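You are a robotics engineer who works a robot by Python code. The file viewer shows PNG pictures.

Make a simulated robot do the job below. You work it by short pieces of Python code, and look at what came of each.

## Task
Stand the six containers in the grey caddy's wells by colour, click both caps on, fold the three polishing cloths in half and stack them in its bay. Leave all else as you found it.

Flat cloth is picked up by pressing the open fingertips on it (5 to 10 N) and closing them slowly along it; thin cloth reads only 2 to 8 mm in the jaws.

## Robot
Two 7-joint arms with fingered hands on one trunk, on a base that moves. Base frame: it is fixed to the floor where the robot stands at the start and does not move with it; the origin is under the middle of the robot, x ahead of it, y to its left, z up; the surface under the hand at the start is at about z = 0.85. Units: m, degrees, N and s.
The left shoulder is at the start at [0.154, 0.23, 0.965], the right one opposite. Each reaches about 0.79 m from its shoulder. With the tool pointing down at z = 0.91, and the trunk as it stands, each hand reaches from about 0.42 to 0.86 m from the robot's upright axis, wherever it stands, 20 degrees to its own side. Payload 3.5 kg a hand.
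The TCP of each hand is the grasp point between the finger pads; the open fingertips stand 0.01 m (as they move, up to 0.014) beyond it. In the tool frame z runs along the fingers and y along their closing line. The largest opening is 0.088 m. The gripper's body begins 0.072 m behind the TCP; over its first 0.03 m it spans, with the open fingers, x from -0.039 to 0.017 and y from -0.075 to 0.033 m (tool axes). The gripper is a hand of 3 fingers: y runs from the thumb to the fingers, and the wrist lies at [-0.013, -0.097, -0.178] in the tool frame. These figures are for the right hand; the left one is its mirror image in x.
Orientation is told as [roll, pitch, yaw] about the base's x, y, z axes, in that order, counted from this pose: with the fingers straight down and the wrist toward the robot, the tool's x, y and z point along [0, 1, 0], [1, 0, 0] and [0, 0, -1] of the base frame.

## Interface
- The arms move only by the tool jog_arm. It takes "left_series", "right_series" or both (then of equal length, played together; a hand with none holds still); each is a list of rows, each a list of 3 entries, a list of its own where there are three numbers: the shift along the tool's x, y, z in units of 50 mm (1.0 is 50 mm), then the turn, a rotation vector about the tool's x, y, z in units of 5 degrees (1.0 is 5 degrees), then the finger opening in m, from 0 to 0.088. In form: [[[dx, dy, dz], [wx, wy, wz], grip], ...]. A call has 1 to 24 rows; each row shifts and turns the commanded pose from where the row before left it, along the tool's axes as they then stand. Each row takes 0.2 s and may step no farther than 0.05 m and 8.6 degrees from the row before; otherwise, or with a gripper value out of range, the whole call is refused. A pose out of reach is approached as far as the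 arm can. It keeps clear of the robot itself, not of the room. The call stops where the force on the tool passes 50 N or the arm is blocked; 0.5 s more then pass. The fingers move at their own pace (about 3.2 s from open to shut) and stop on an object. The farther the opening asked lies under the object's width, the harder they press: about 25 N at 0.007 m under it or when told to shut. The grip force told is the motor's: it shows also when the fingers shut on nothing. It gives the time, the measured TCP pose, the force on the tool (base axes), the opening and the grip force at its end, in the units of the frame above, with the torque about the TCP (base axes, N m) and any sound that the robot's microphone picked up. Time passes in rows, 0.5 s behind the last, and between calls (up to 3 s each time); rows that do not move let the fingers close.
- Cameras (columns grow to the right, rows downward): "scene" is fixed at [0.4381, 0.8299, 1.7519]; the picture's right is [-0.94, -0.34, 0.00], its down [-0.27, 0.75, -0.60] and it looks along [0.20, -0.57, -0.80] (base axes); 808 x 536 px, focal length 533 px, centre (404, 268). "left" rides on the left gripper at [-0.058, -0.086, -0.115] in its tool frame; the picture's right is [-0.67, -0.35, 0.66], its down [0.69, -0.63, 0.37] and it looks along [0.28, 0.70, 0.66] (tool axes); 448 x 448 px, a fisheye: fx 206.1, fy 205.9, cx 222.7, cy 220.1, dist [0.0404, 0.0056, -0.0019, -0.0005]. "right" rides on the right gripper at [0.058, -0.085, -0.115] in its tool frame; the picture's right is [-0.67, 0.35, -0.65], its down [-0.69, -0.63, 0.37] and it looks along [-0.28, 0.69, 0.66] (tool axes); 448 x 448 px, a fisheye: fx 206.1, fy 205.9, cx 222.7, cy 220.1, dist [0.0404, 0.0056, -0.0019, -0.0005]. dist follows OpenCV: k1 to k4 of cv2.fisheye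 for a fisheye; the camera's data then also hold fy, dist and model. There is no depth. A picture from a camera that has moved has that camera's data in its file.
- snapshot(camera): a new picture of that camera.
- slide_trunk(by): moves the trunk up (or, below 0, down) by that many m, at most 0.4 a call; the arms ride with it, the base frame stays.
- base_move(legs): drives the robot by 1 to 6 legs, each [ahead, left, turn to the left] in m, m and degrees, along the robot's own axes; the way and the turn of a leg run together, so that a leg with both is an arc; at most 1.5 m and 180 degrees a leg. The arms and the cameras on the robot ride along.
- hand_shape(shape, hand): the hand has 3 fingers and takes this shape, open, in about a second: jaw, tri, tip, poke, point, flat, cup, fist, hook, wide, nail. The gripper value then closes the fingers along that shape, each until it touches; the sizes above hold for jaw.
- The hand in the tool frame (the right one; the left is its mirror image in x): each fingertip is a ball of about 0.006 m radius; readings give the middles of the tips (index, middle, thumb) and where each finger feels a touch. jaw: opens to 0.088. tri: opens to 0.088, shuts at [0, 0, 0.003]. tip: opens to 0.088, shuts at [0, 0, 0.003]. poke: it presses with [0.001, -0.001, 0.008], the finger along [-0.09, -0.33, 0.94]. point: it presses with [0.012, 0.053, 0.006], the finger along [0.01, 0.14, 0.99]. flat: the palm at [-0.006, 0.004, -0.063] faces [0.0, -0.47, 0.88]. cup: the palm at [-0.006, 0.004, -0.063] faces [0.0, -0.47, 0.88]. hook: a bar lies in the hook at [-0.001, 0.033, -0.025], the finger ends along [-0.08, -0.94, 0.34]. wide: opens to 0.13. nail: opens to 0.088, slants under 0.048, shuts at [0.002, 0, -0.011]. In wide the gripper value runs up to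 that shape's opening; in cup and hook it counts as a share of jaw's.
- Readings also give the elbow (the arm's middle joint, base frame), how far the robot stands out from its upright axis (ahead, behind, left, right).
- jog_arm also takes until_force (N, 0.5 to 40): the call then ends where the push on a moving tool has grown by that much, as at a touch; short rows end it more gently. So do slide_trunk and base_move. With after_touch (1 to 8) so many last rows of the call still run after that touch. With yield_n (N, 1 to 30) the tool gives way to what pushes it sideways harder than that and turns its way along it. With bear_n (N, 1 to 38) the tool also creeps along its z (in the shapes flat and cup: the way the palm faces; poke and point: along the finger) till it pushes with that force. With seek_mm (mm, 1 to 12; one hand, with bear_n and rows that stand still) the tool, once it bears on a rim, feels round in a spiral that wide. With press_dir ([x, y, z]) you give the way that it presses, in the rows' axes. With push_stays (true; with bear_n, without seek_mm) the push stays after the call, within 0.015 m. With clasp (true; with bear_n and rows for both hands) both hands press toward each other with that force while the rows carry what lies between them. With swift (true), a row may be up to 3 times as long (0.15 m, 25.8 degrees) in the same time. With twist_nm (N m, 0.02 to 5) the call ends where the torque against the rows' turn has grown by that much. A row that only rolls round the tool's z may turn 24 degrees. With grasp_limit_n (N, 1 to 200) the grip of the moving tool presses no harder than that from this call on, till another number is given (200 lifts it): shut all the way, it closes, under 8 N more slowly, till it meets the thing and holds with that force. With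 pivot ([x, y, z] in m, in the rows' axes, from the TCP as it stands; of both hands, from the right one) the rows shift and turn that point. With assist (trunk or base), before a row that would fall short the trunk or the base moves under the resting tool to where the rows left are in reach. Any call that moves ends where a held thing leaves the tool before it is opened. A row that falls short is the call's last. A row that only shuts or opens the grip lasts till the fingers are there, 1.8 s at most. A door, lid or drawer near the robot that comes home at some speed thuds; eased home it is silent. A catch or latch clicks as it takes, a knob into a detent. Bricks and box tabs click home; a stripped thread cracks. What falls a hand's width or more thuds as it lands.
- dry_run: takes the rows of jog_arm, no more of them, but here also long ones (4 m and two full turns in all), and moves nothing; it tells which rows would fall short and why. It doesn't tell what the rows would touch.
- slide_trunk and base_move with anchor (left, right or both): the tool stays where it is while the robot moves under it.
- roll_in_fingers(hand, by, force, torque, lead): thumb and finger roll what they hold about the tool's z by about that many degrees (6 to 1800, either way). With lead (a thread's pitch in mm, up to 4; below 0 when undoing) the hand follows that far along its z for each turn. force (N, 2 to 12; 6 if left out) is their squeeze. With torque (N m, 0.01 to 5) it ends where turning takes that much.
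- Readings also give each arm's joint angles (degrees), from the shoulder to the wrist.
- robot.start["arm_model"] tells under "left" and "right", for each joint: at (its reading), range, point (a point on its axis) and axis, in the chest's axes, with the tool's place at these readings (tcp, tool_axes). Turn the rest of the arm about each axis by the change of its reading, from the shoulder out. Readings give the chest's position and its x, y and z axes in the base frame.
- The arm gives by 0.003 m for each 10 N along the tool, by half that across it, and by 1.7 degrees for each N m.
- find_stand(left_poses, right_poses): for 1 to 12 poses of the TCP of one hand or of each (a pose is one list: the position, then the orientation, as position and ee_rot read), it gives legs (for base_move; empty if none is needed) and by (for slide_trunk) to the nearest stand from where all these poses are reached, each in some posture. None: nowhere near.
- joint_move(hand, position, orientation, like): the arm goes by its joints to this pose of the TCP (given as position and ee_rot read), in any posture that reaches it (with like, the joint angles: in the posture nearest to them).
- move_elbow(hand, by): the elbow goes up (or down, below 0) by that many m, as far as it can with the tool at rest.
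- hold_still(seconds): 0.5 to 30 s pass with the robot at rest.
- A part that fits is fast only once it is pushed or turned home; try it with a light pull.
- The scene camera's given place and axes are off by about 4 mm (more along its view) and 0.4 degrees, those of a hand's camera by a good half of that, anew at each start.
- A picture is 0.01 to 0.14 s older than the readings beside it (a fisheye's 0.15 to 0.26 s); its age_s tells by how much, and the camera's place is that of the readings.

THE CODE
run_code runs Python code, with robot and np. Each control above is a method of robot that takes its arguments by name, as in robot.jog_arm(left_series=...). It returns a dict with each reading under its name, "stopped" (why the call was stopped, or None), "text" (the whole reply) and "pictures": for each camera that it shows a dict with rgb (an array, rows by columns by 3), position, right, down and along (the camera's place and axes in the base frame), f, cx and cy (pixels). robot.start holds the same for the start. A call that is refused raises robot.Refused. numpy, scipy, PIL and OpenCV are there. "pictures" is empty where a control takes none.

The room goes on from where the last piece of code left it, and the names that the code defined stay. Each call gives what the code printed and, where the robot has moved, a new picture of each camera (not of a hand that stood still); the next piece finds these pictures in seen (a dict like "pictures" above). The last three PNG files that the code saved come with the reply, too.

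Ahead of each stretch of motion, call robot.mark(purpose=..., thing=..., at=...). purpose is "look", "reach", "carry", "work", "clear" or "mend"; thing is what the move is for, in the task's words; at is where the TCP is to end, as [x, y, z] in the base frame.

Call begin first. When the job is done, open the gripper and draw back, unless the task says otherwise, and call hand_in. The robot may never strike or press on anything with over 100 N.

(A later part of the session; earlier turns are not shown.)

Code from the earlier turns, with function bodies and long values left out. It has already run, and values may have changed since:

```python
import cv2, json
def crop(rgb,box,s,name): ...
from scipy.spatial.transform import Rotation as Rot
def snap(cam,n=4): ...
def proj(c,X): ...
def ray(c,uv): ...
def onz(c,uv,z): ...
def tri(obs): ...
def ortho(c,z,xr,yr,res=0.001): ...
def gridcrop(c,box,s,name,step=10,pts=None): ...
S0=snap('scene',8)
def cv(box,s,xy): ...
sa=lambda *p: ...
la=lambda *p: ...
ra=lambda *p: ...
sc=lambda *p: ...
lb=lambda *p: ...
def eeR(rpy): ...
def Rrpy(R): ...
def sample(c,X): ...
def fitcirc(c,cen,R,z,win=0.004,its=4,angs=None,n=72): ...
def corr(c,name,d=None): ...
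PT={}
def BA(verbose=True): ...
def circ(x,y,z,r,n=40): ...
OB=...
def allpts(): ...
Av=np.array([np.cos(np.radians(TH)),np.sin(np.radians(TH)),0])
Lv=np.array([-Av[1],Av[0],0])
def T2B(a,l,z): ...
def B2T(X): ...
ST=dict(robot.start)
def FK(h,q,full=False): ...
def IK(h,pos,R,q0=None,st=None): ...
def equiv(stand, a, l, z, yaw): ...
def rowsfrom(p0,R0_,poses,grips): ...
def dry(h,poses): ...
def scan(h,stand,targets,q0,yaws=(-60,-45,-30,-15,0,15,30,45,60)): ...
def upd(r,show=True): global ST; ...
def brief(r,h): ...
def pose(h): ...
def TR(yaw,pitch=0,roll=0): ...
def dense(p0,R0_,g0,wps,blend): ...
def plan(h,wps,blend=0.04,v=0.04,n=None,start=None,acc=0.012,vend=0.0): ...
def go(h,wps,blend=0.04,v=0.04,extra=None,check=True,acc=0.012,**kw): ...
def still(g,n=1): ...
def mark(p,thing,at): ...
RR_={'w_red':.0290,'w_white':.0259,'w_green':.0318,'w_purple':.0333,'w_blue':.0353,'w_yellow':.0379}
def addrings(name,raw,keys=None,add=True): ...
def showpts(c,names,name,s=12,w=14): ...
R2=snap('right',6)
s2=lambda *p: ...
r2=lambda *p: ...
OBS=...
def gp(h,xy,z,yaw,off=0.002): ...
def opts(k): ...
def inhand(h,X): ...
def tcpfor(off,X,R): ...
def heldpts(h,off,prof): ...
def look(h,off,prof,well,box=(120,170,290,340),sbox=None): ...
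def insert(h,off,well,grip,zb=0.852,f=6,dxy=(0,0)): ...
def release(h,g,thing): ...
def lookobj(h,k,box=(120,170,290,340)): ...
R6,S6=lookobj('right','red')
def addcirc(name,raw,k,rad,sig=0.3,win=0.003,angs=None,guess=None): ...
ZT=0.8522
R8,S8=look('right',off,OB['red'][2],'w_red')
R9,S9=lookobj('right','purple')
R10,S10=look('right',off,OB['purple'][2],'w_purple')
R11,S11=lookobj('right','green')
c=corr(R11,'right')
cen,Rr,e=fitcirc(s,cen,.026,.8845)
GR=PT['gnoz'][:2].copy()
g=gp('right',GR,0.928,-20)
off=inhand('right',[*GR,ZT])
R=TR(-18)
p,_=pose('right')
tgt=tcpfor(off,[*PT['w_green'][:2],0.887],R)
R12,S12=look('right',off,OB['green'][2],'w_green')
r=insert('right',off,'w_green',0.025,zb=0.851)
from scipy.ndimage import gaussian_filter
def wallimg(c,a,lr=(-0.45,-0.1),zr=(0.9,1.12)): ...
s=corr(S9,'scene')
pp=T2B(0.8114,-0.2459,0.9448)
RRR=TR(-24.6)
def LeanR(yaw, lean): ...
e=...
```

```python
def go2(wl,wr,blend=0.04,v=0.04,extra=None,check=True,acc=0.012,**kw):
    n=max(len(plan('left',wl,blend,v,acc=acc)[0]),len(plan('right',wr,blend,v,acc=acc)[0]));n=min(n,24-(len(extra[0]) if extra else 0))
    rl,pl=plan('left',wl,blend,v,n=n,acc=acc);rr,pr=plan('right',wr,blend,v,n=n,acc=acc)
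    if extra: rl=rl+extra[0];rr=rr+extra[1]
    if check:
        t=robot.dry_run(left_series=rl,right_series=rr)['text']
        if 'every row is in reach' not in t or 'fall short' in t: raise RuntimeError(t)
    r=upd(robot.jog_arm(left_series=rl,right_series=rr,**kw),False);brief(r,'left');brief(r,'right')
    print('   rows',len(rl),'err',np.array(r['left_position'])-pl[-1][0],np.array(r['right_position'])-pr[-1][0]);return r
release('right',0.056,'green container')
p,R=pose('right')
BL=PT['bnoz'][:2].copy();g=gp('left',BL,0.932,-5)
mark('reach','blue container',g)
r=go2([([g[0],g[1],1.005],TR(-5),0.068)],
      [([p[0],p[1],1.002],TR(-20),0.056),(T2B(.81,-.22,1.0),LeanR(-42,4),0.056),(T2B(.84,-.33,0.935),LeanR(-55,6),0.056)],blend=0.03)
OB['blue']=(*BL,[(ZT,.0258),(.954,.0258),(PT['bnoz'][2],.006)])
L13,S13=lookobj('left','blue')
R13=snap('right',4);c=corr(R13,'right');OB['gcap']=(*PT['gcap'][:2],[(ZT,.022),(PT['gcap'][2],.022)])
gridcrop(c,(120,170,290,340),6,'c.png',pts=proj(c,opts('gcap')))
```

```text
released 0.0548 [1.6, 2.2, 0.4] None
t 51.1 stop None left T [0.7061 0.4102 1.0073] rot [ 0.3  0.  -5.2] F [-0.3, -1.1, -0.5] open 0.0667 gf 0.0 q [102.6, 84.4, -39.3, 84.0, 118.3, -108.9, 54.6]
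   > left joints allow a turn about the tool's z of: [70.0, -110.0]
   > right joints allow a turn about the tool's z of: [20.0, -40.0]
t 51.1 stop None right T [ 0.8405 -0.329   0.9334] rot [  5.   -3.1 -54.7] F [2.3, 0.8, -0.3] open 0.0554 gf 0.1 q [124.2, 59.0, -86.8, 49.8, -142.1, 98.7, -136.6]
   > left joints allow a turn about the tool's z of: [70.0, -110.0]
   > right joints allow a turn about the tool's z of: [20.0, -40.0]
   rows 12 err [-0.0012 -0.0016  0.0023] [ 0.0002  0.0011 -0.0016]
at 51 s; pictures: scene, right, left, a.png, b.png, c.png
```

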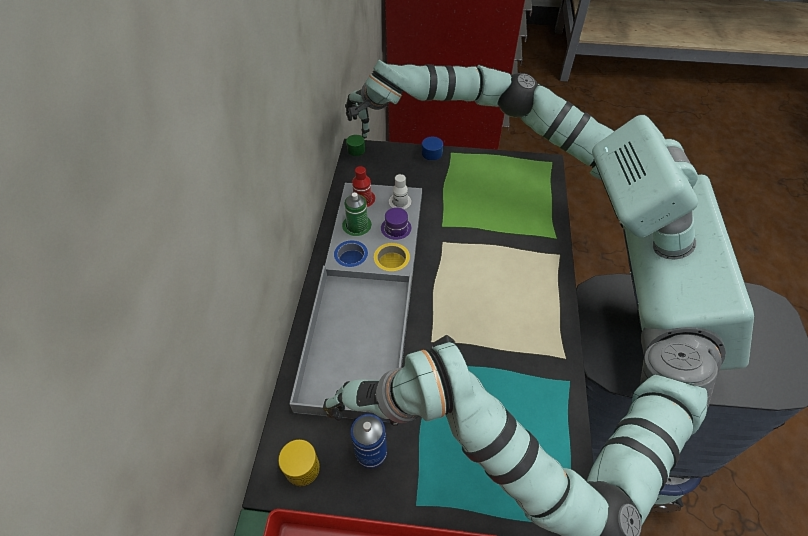

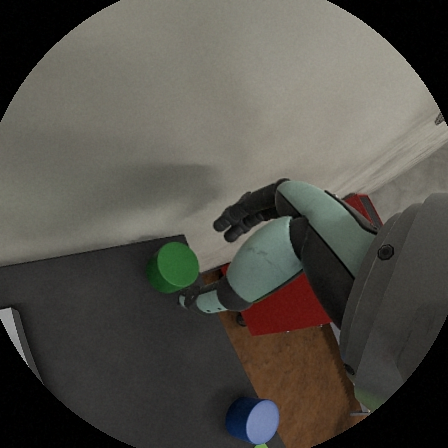

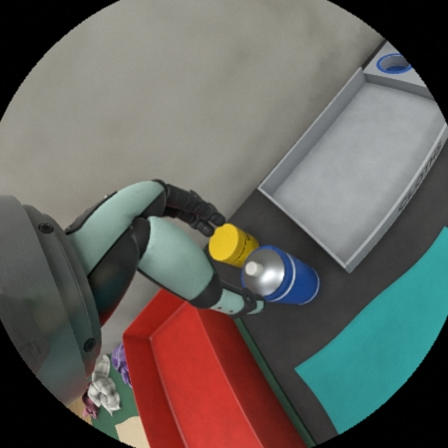

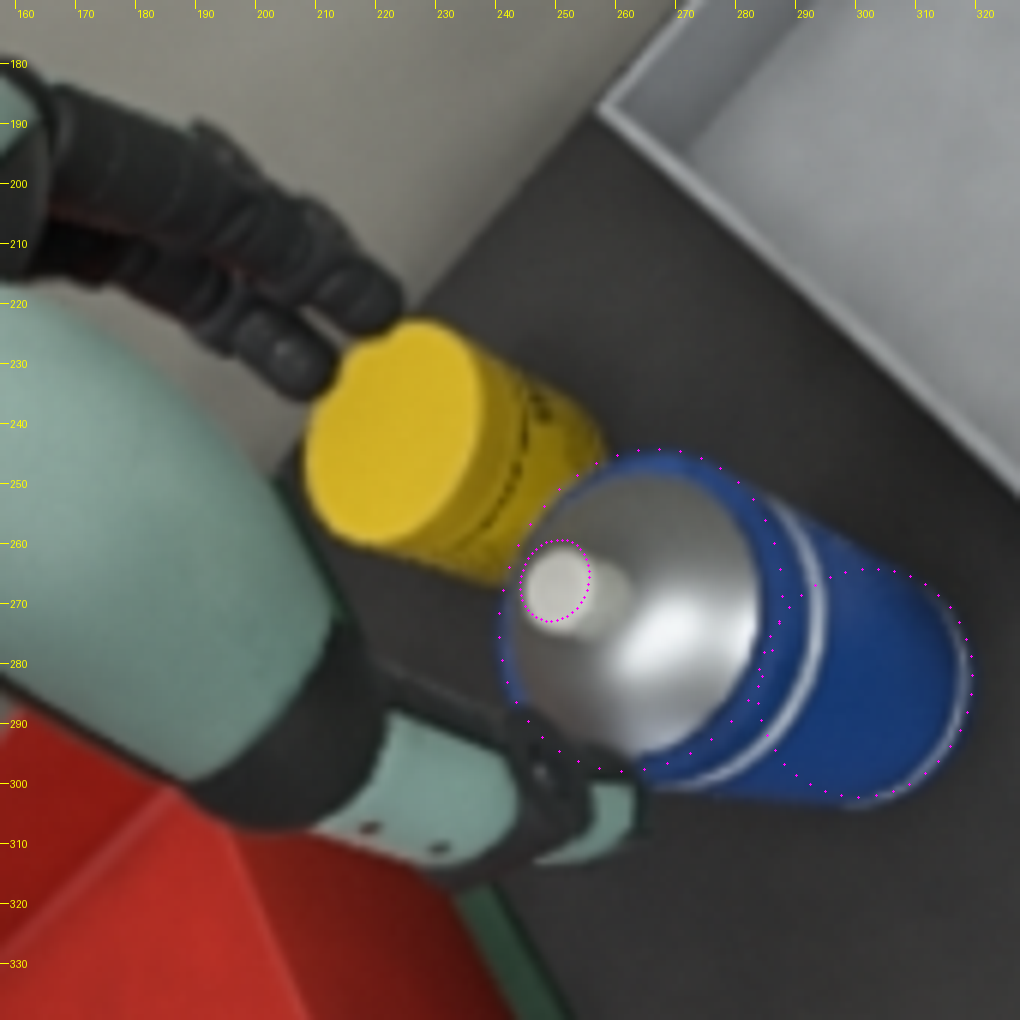

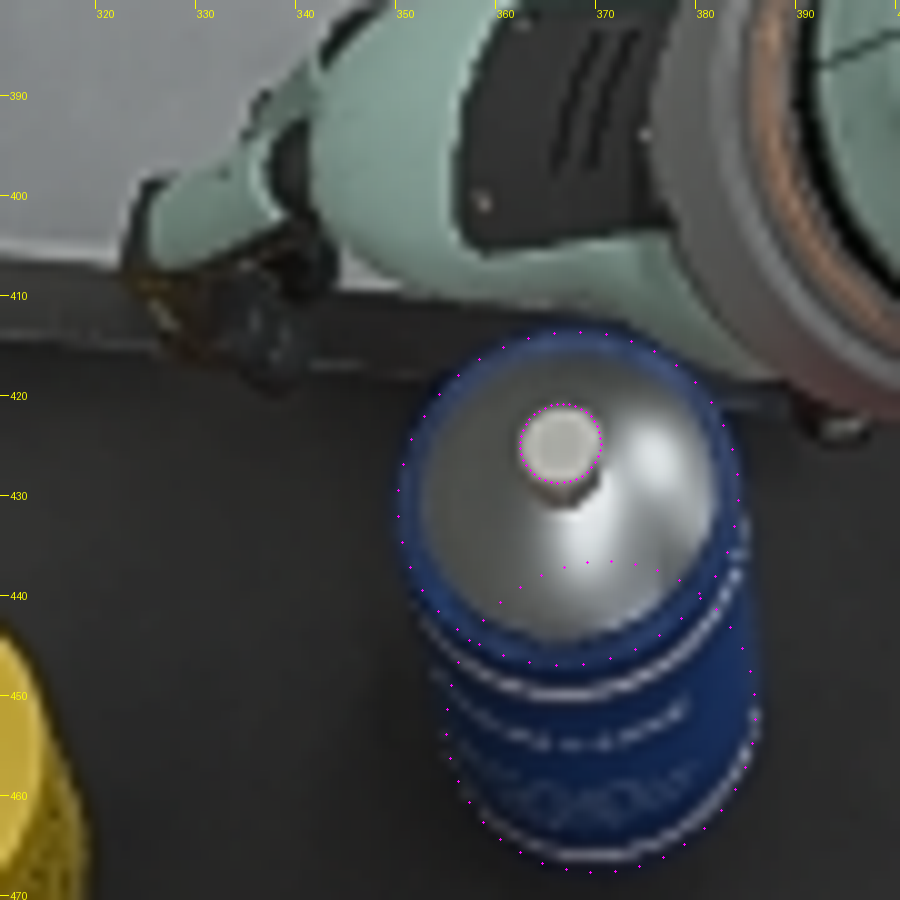

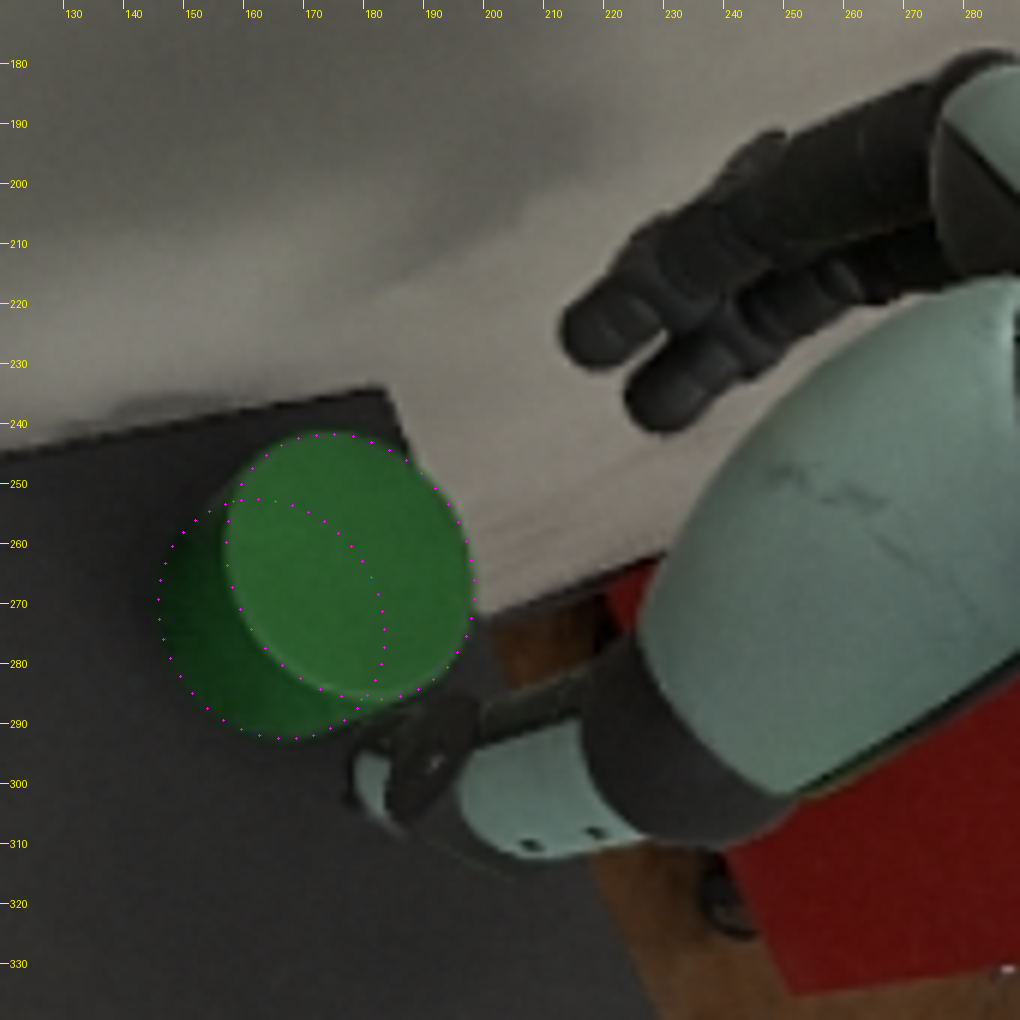

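```python
q=robot.snapshot(camera='left');print([k for k in q.keys()],q['text'][:300])
OBS.append(('left',L13,'bnoz',cv((158,170),6,(559,589)),.4))
addcirc('left',L13,'ytop',.0283,angs=np.r_[np.arange(90,330,5)]);addcirc('right',R13,'gcap',.022)
BA(False)
for k in('gcap','bnoz','ytop','w_blue'):print(k,PT[k],B2T(PT[k]))
BL=PT['bnoz'][:2].copy();g=gp('left',BL,0.932,-5)
r=go('left',[(g,TR(-5),0.068)],v=0.03,extra=still(0.03),grasp_limit_n=14)
OB['blue']=(*BL,OB['blue'][2])
L14,S14=lookobj('left','blue')
```

```text
['stopped', 'text', 'taken', 'pictures'] taken
ytop [0.6841 0.6339] 0.028798288614300976 0.00013518551702895384
gcap [ 0.9062 -0.121 ] 0.02228408377634529 9.948501278284234e-05
rms 0.43326150368540783 max 2.170321417992961
scene [ 0.0012 -0.0012  0.0056] [-0.2364  0.0822  0.004 ]
left [0.001  0.0004 0.0013] [-0.1439  0.1147 -0.0433]
right [0.0027 0.0011 0.0014] [ 0.2956  0.2769 -0.0903]
gcap [ 0.9062 -0.121   0.8832] [ 0.8509 -0.3343  0.8832]
bnoz [0.5878 0.5705 0.9753] [0.7072 0.4134 0.9753]
ytop [0.6842 0.6332 0.9085] [0.8158 0.4511 0.9085]
w_blue [0.7769 0.2089 0.8787] [0.8043 0.017  0.8787]
t 53.6 stop None left T [0.7069 0.4116 0.9321] rot [-0.1  0.1 -4.6] F [0.3, -0.6, 0.8] open 0.0446 gf 14.2 q [88.6, 88.2, -37.6, 92.7, 111.4, -94.0, 52.2]
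   > left_touch: [[-0.0047, 0.025, 0.003], [0.0091, 0.025, 0.0023], [-0.0001, -0.0255, 0.0024]]
   > left joints allow a turn about the tool's z of: [80.0, -120.0]
   rows 6 err [-0.0002  0.0002  0.0001]
at 54 s; pictures: scene, left, a.png, b.png
```

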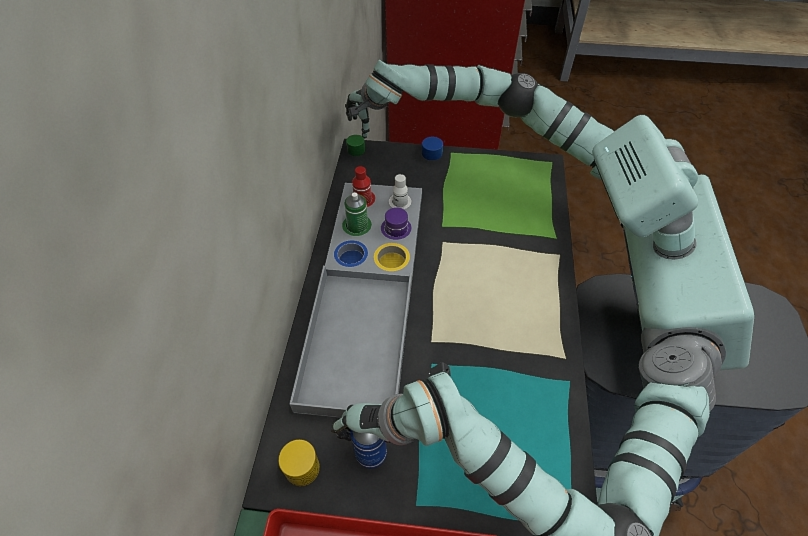

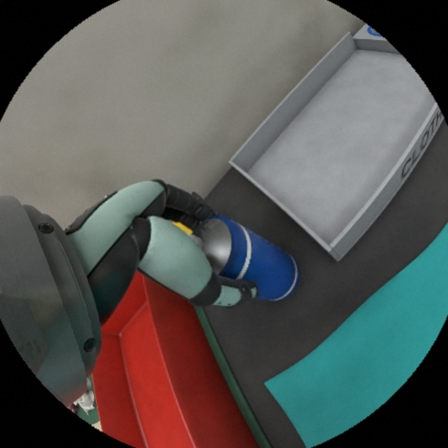

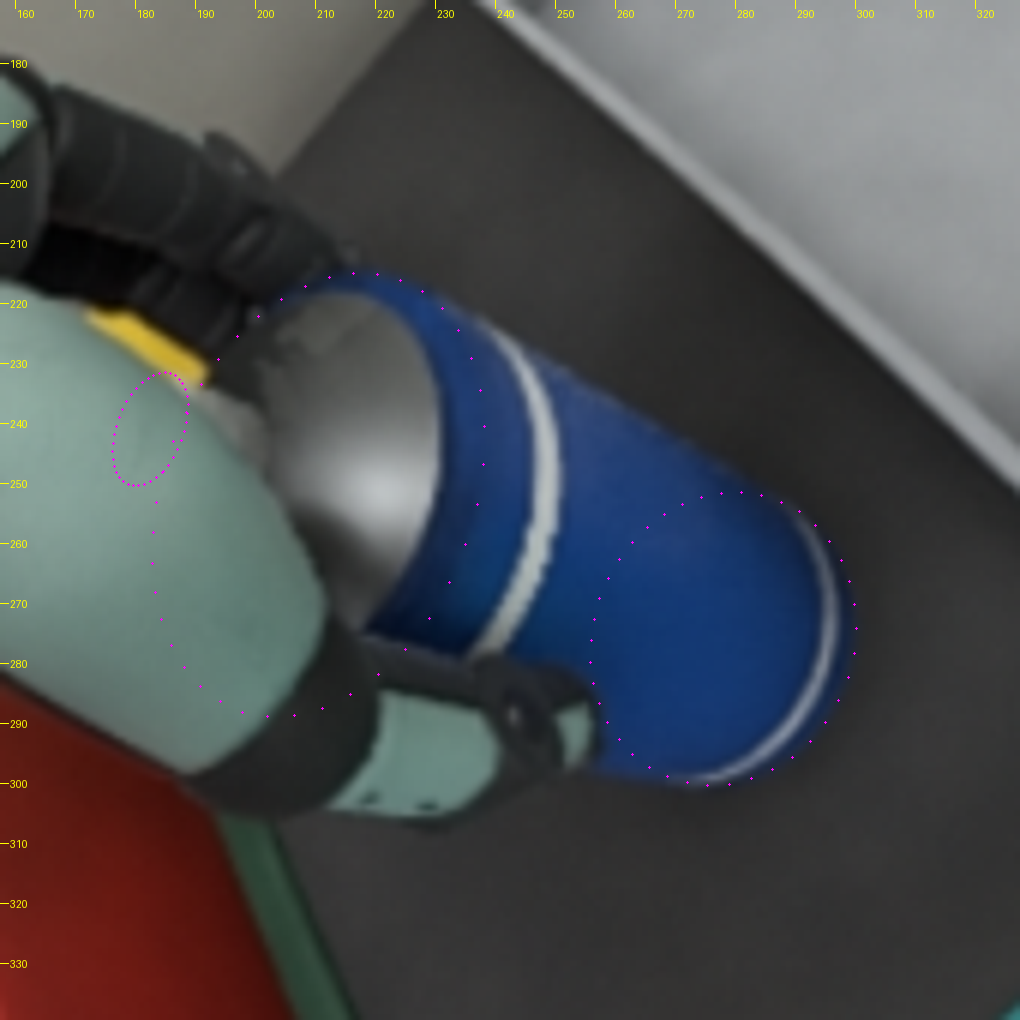

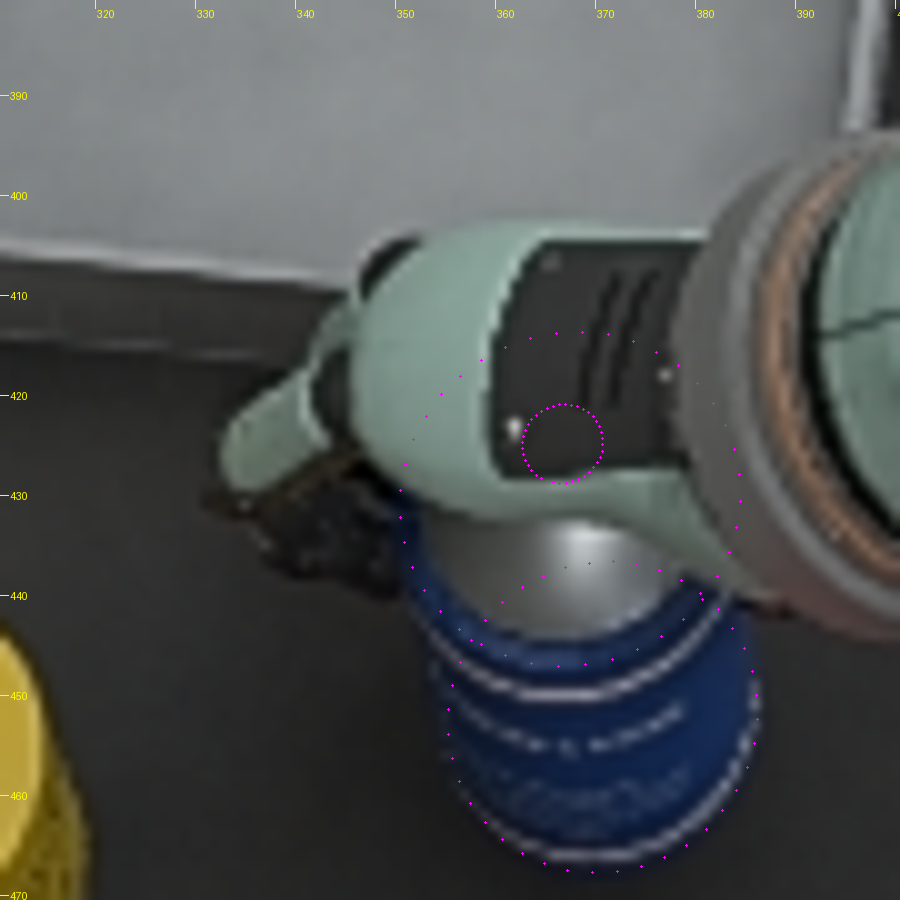

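```python
off=inhand('left',[*BL,ZT]);print(off)
R=TR(-15);p,_=pose('left')
tgt=tcpfor(off,[*PT['w_blue'][:2],0.887],R)
mark('carry','blue container',tgt-[0,0,0.03])
r=go('left',[([p[0],p[1],1.0],TR(-5),0.03),(T2B(.785,.09,0.995),TR(-13),0.03),([tgt[0],tgt[1],0.988],R,0.03),(tgt,R,0.03)],blend=[0.03,0.03,0.015],v=0.04)
L15,S15=look('left',off,OB['blue'][2],'w_blue')
```

```text
[0.0019 0.0003 0.0799]
t 57.3 stop None left T [0.8046 0.0124 0.9671] rot [  0.1  -0.2 -15. ] F [0.5, -1.1, -2.9] open 0.0436 gf 14.8 q [125.5, 23.2, -53.4, 42.6, 92.4, -97.6, 59.7]
   > left_touch: [[-0.0043, 0.0251, 0.0031], [0.0092, 0.0254, 0.0034], [0.0009, -0.0257, 0.0018]]
   > left joints allow a turn about the tool's z of: [30.0, -30.0]
   rows 16 err [ 0.0017 -0.0026  0.0002]
bottom - well [ 2.0315 -2.4363  8.5267]
at 57 s; pictures: scene, left, a.png, b.png
```

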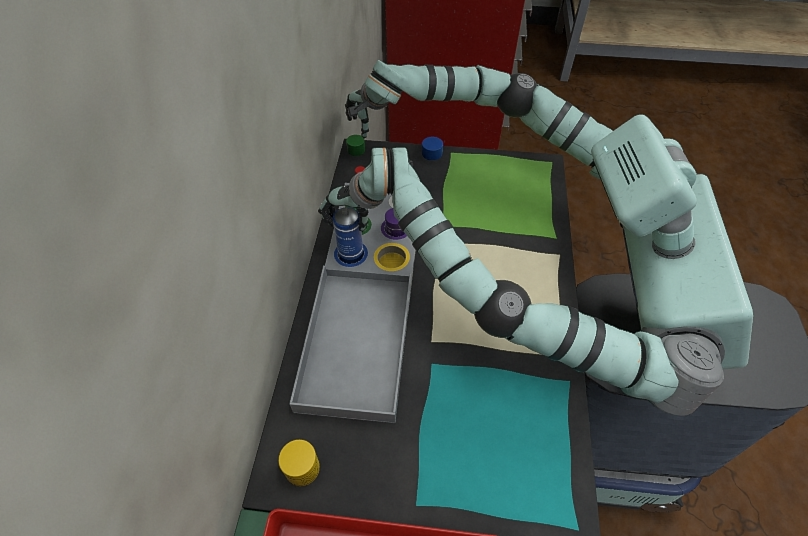

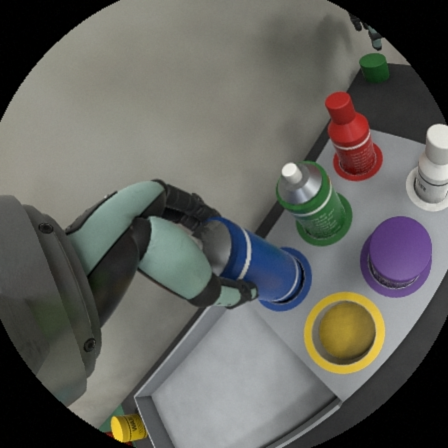

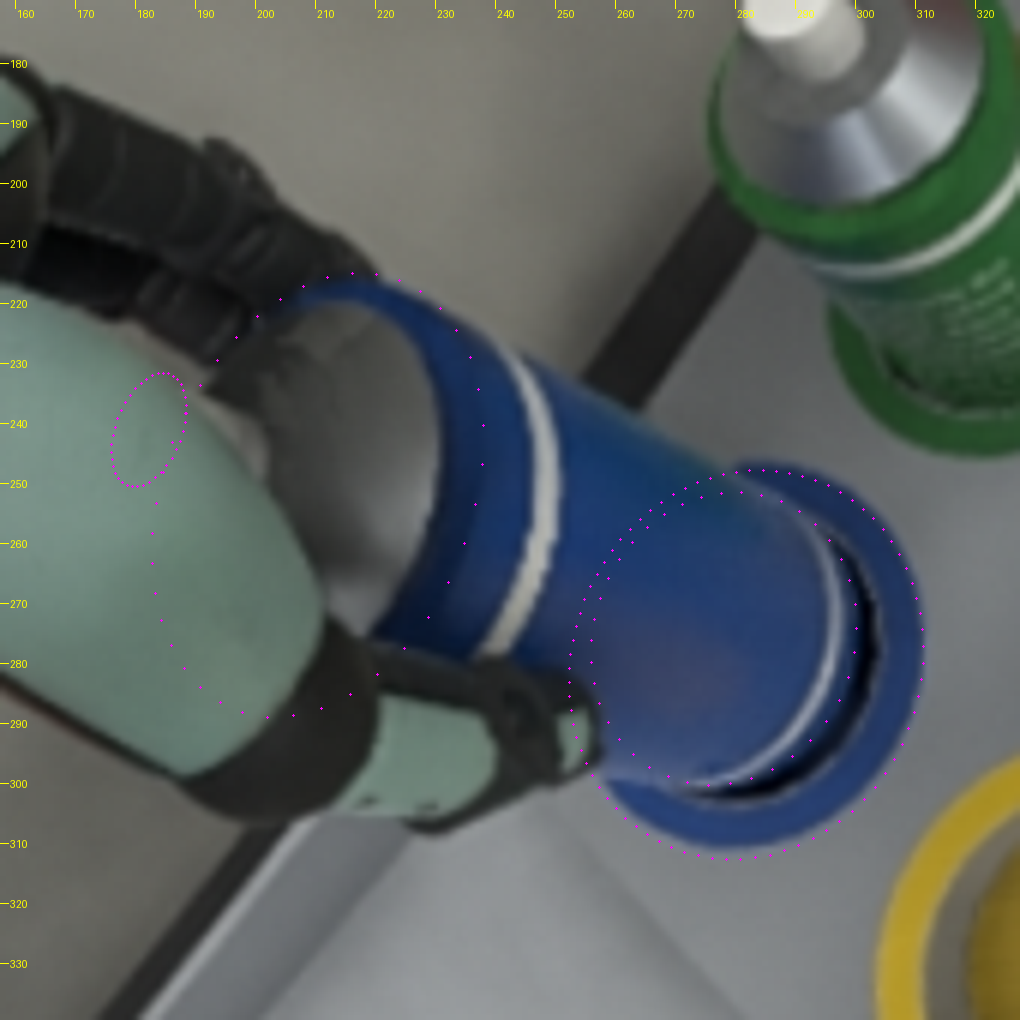

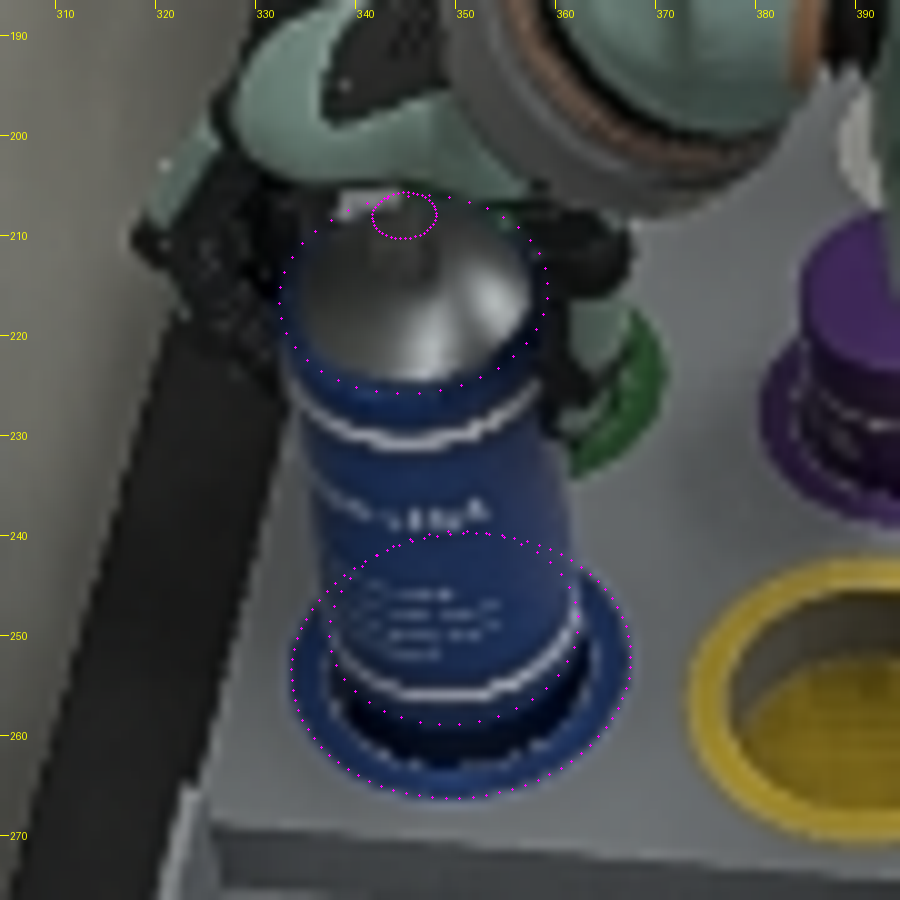

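```python
def camM(c):
    M=np.stack([c['right'],c['down'],c['along']],1);U,_,Vt=np.linalg.svd(M);return U@Vt
MOUNT={}
for h in('left','right'):
    c=robot.start['pictures'][h];R_=eeR(robot.start[h+'_ee_rot']);MOUNT[h]=(R_.T@(c['position']-robot.start[h+'_position']),R_.T@camM(c))
print(MOUNT['left'][0],MOUNT['right'][0])
def fresh(h):
    c=robot.snapshot(camera=h)['pictures'][h];R_=camM(c)@MOUNT[h][1].T;p=c['position']-R_@MOUNT[h][0]
    print('fresh',h,(p-ST[h+'_position'])*1000,Rrpy(R_)-ST[h+'_ee_rot'])
    ST[h+'_position']=p;ST[h+'_ee_rot']=Rrpy(R_)
fresh('left');fresh('right')
addrings('left',L15,['w_yellow'])
c=corr(L15,'left')
a0=np.degrees(np.arctan2(*(c['position']-PT['w_blue'])[[1,0]]))
print(fitcirc(c,PT['w_blue'],RR_['w_blue'],PT['w_blue'][2],angs=a0+np.arange(-80,90,4)))
print(fitcirc(c,PT['w_purple'],RR_['w_purple'],PT['w_blue'][2],angs=np.arange(20,160,4)))
p,R=pose('left');b=p+R@off;print((b-PT['w_blue'])*1000)
```

```text
[-0.0583 -0.0857 -0.1152] [ 0.0587 -0.0853 -0.1151]
fresh left [ 0.0588  0.0567 -0.0034] [0.0375 0.0619 0.0283]
fresh right [-0.5178  0.0939  0.0782] [-0.0931 -0.0271  0.038 ]
left w_yellow [ 1.6644 -0.846 ] 0.0371 4e-05 True
(array([0.778 , 0.2078]), np.float64(0.03498155362935907), np.float64(5.1495688544220264e-05))
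(array([0.714 , 0.1103]), np.float64(0.033207835488457585), np.float64(3.0443772210009268e-05))
[ 2.0042 -2.3251  8.524 ]
at 57 s; pictures: none, as the robot has not moved
```

```python
r=insert('left',off,'w_blue',0.03,zb=0.851,dxy=(0.0009,-0.0007))
p,R=pose('left');assert (p+R@off)[2]<0.861
release('left',0.064,'blue container')
YE=PT['ytop'][:2].copy();g=gp('left',YE,0.896,15)
mark('reach','yellow container',g)
r=go('left',[([p[0],p[1],1.0],TR(-15),0.064),(T2B(.785,.09,1.0),TR(-10),0.072),([g[0],g[1],0.96],TR(15),0.072),([g[0],g[1],0.94],TR(15),0.072)],blend=[0.015,0.04,0.02],v=0.042)
OB['yellow']=(*YE,[(ZT,.028),(PT['ytop'][2],.0283)])
L16,S16=lookobj('left','yellow')
```

```text
t 59.6 stop stopped in row 7 (left hand): the force on the tool changed by as much as was asked; the commanded pose now lies on the row's line, as far along as the tool got left T [0.803  0.0148 0.9372] rot [  0.    0.3 -15.1] F [-1.6, -0.6, 0.2] open 0.0432 gf 13.8 q [121.3, 24.9, -53.9, 48.5, 90.9, -96.5, 62.2]
   > left_touch: [[-0.0043, 0.025, 0.0028], [0.009, 0.0249, 0.0033], [0.0012, -0.0265, 0.0018]]
   > left joints allow a turn about the tool's z of: [40.0, -40.0]
   > stopped in row 7 (left hand): the force on the tool changed by as much as was asked; the commanded pose now lies on the row's line, as far along as the tool got
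bottom [0.776  0.2084 0.8573] [ -0.8652  -0.5609 -21.3785]
released 0.064 [-0.6, -1.2, -0.3] None
t 65.6 stop None left T [0.8172 0.4486 0.9384] rot [-0.2  0.2 15. ] F [0.1, -1.3, -1.7] open 0.0719 gf 0.1 q [104.1, 66.8, -43.9, 56.2, 92.9, -99.1, 54.7]
   > left joints allow a turn about the tool's z of: [40.0, -60.0]
   rows 16 err [ 0.001  -0.0003 -0.0016]
at 66 s; pictures: scene, left, a.png, b.png
```

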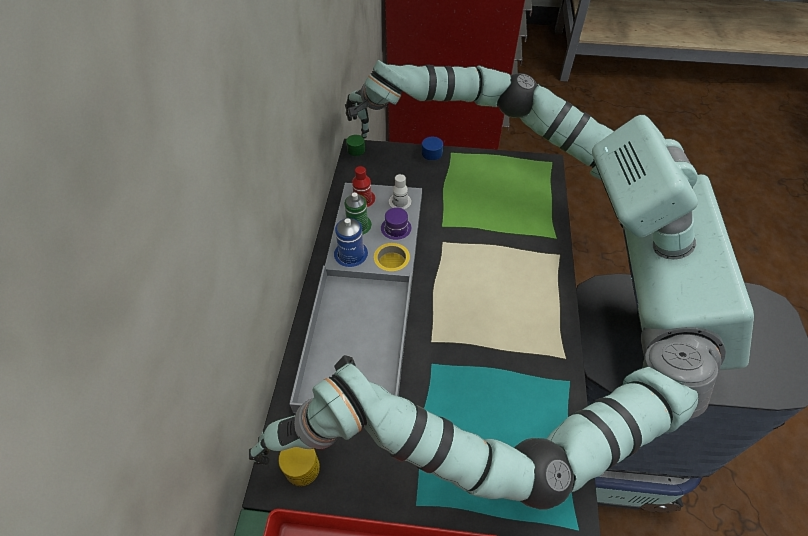

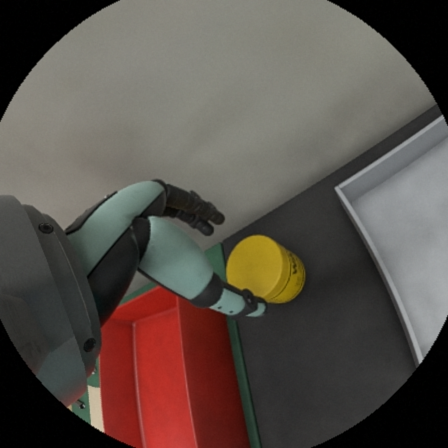

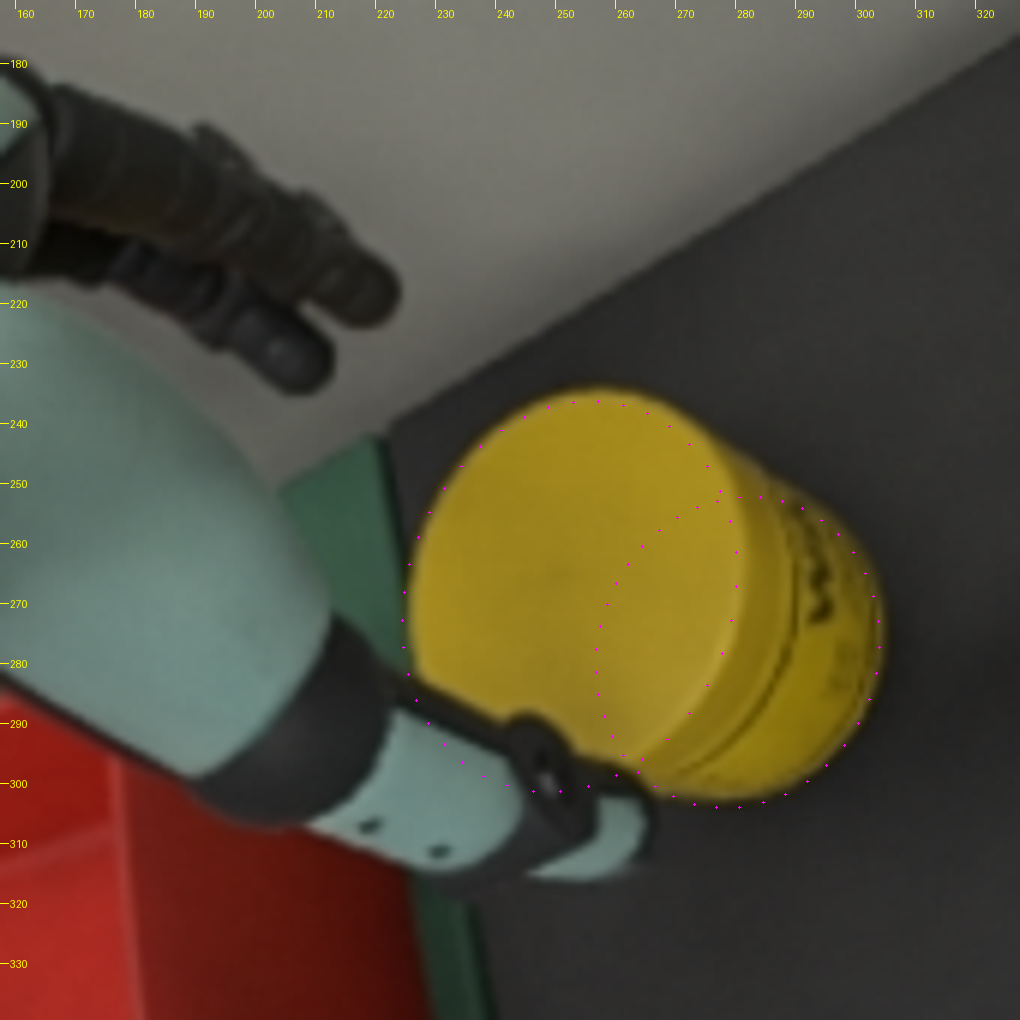

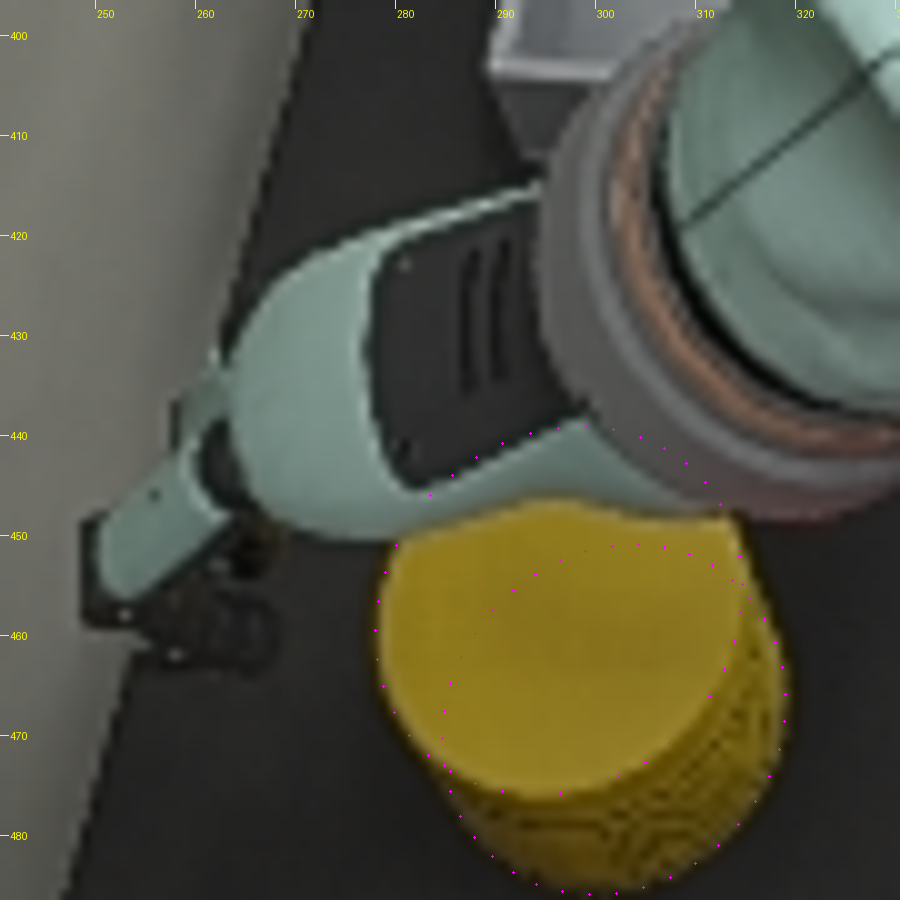

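```python
c=corr(L16,'left');cen,Rr,e=fitcirc(c,PT['ytop'],.0283,PT['ytop'][2],angs=np.arange(-110,110,4));print(cen-YE,Rr,e)
YE=YE+0.7*(cen-YE);g=gp('left',YE,0.896,15)
r=go('left',[(g,TR(15),0.072)],v=0.03,extra=still(0.036),grasp_limit_n=14)
assert 0.045<r['left_opening']<0.058
OB['yellow']=(*YE,OB['yellow'][2])
off=inhand('left',[*YE,ZT]);print(off)
R=TR(-25);p,_=pose('left')
tgt=tcpfor(off,[*PT['w_yellow'][:2],0.887],R)
mark('carry','yellow container',tgt-[0,0,0.03])
r=go('left',[([p[0],p[1],0.966],TR(15),0.036),(T2B(.715,.11,0.962),TR(-20),0.036),([tgt[0],tgt[1],0.955],R,0.036),(tgt,R,0.036)],blend=[0.03,0.04,0.015],v=0.04)
L17,S17=look('left',off,OB['yellow'][2],'w_yellow')
```

```text
[ 0.0013 -0.0015] 0.02839178691380654 7.291897978771444e-05
t 68.1 stop None left T [0.8166 0.4477 0.8954] rot [-0.3 -0.3 15. ] F [-0.9, -1.4, -0.3] open 0.0488 gf 13.8 q [97.3, 68.5, -43.6, 62.4, 90.7, -93.5, 56.4]
   > left_touch: [[-0.004, 0.0267, 0.003], [0.0092, 0.0278, 0.003], [0.0013, -0.0271, 0.0006]]
   > left joints allow a turn about the tool's z of: [50.0, -70.0]
   rows 5 err [-0.0003 -0.0004 -0.0006]
[0.0024 0.0002 0.0432]
t 72.7 stop None left T [0.7175 0.0154 0.9293] rot [  0.2   0.1 -25. ] F [0.7, -2.3, -0.5] open 0.0479 gf 14.4 q [114.9, 36.6, -53.5, 81.3, 98.4, -103.1, 74.4]
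   > left_touch: [[-0.0041, 0.027, 0.0028], [0.0084, 0.0282, 0.003], [-0.0004, -0.0278, 0.0011]]
   > left joints allow a turn about the tool's z of: [80.0, -80.0]
   rows 17 err [ 0.0002  0.0007 -0.0009]
bottom - well [0.1575 0.848  7.4328]
at 73 s; pictures: scene, left, a.png, b.png
```

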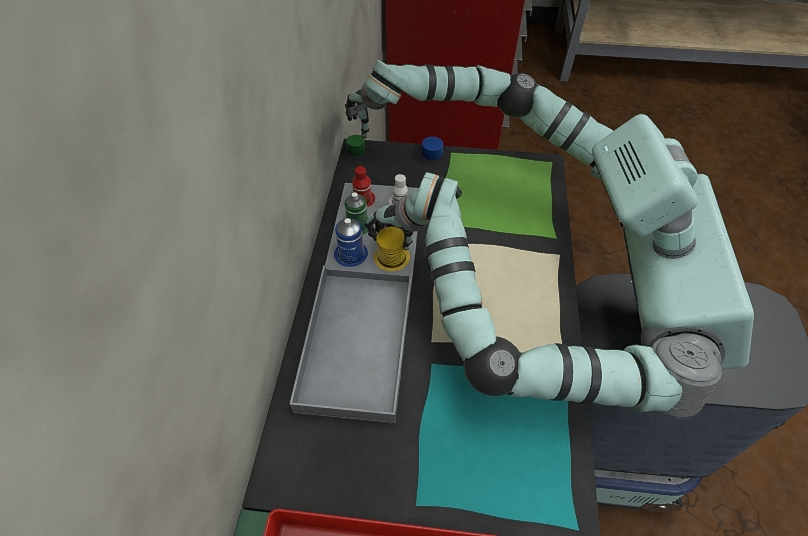

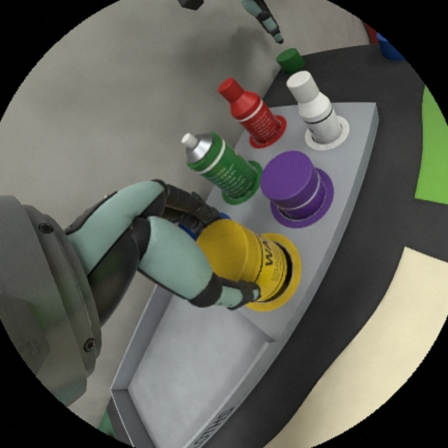

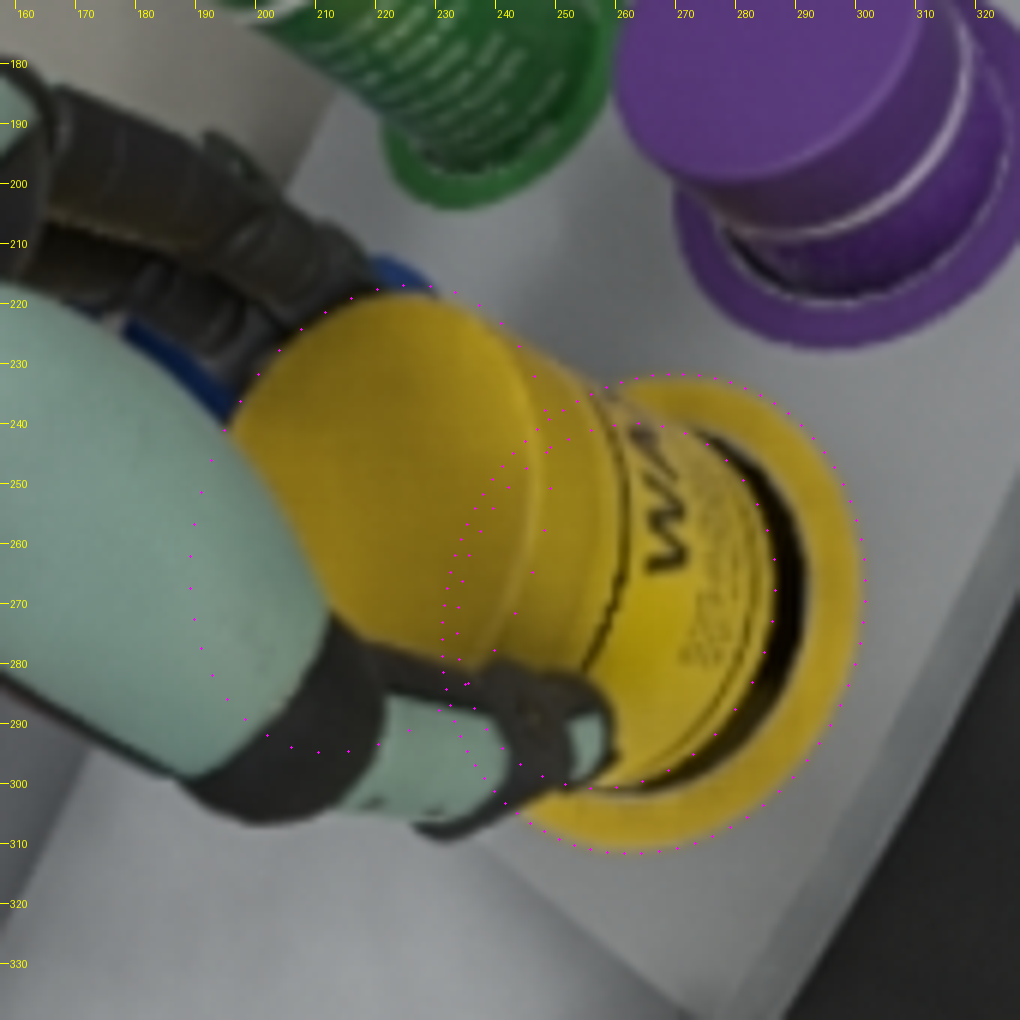

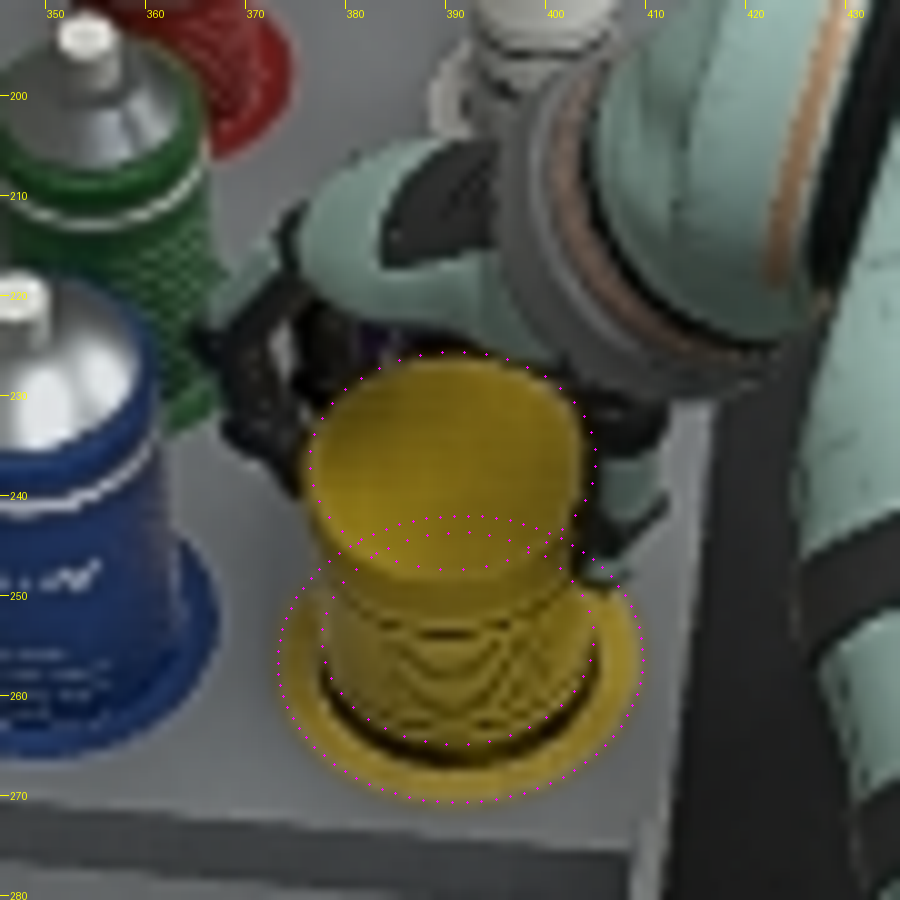

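```python
r=insert('left',off,'w_yellow',0.036,zb=0.851,dxy=(-0.0003,0))
p,R=pose('left');assert (p+R@off)[2]<0.861
release('left',0.066,'yellow container')
fresh('right')
GC=PT['gcap'][:2].copy();RG=LeanR(-55,6)
g=np.array([*GC,0.870])+RG@np.array([0.002,0,-0.003])
print(B2T(g))
mark('reach','green cap',g)
r=go2([([p[0],p[1],0.955],TR(-25),0.066),(T2B(.62,.17,0.985),TR(-5),0.04)],
      [(g+[0,0,0.03]-0.001*Av,RG,0.054),(g,RG,0.054)],blend=0.02,v=0.035)
OB['gcap']=(*PT['gcap'][:2],[(ZT,.0222),(PT['gcap'][2],.0222)])
R18,S18=lookobj('right','gcap')
```

```text
t 75.0 stop stopped in row 7 (left hand): the force on the tool changed by as much as was asked; the commanded pose now lies on the row's line, as far along as the tool got left T [0.7162 0.0145 0.9001] rot [  0.2   0.  -25. ] F [0.6, -1.2, 1.8] open 0.0475 gf 13.3 q [111.6, 36.7, -54.4, 84.1, 94.9, -100.6, 75.0]
   > left_touch: [[-0.0042, 0.0273, 0.0028], [0.0076, 0.028, 0.0033], [0.0021, -0.0277, 0.0005]]
   > left joints allow a turn about the tool's z of: [90.0, -90.0]
   > stopped in row 7 (left hand): the force on the tool changed by as much as was asked; the commanded pose now lies on the row's line, as far along as the tool got
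bottom [0.6926 0.1879 0.8569] [ -0.8686  -0.3667 -21.7669]
released 0.0663 [0.6, -1.0, 1.2] None
fresh right [-0.5918  0.0667  0.1095] [-0.0937 -0.0463  0.0368]
[ 0.8523 -0.3331  0.8732]
t 78.7 stop None left T [0.6192 0.1708 0.9842] rot [-0.4  0.2 -5. ] F [-0.7, -2.1, -0.5] open 0.0396 gf 0.1 q [122.1, 69.3, -57.4, 113.6, 121.6, -116.2, 106.0]
   > left joints allow a turn about the tool's z of: [100.0, -80.0]
   > right joints allow a turn about the tool's z of: [20.0, -40.0]
t 78.7 stop None right T [ 0.852  -0.3329  0.8732] rot [  5.   -3.1 -55.2] F [1.3, 0.2, 1.1] open 0.0538 gf 0.1 q [117.5, 57.6, -85.8, 49.6, -141.8, 92.6, -130.4]
   > left joints allow a turn about the tool's z of: [100.0, -80.0]
   > right joints allow a turn about the tool's z of: [20.0, -40.0]
   rows 10 err [-0.0009  0.0006 -0.0008] [-0.0003  0.0002  0.    ]
at 79 s; pictures: scene, right, left, a.png, b.png
```

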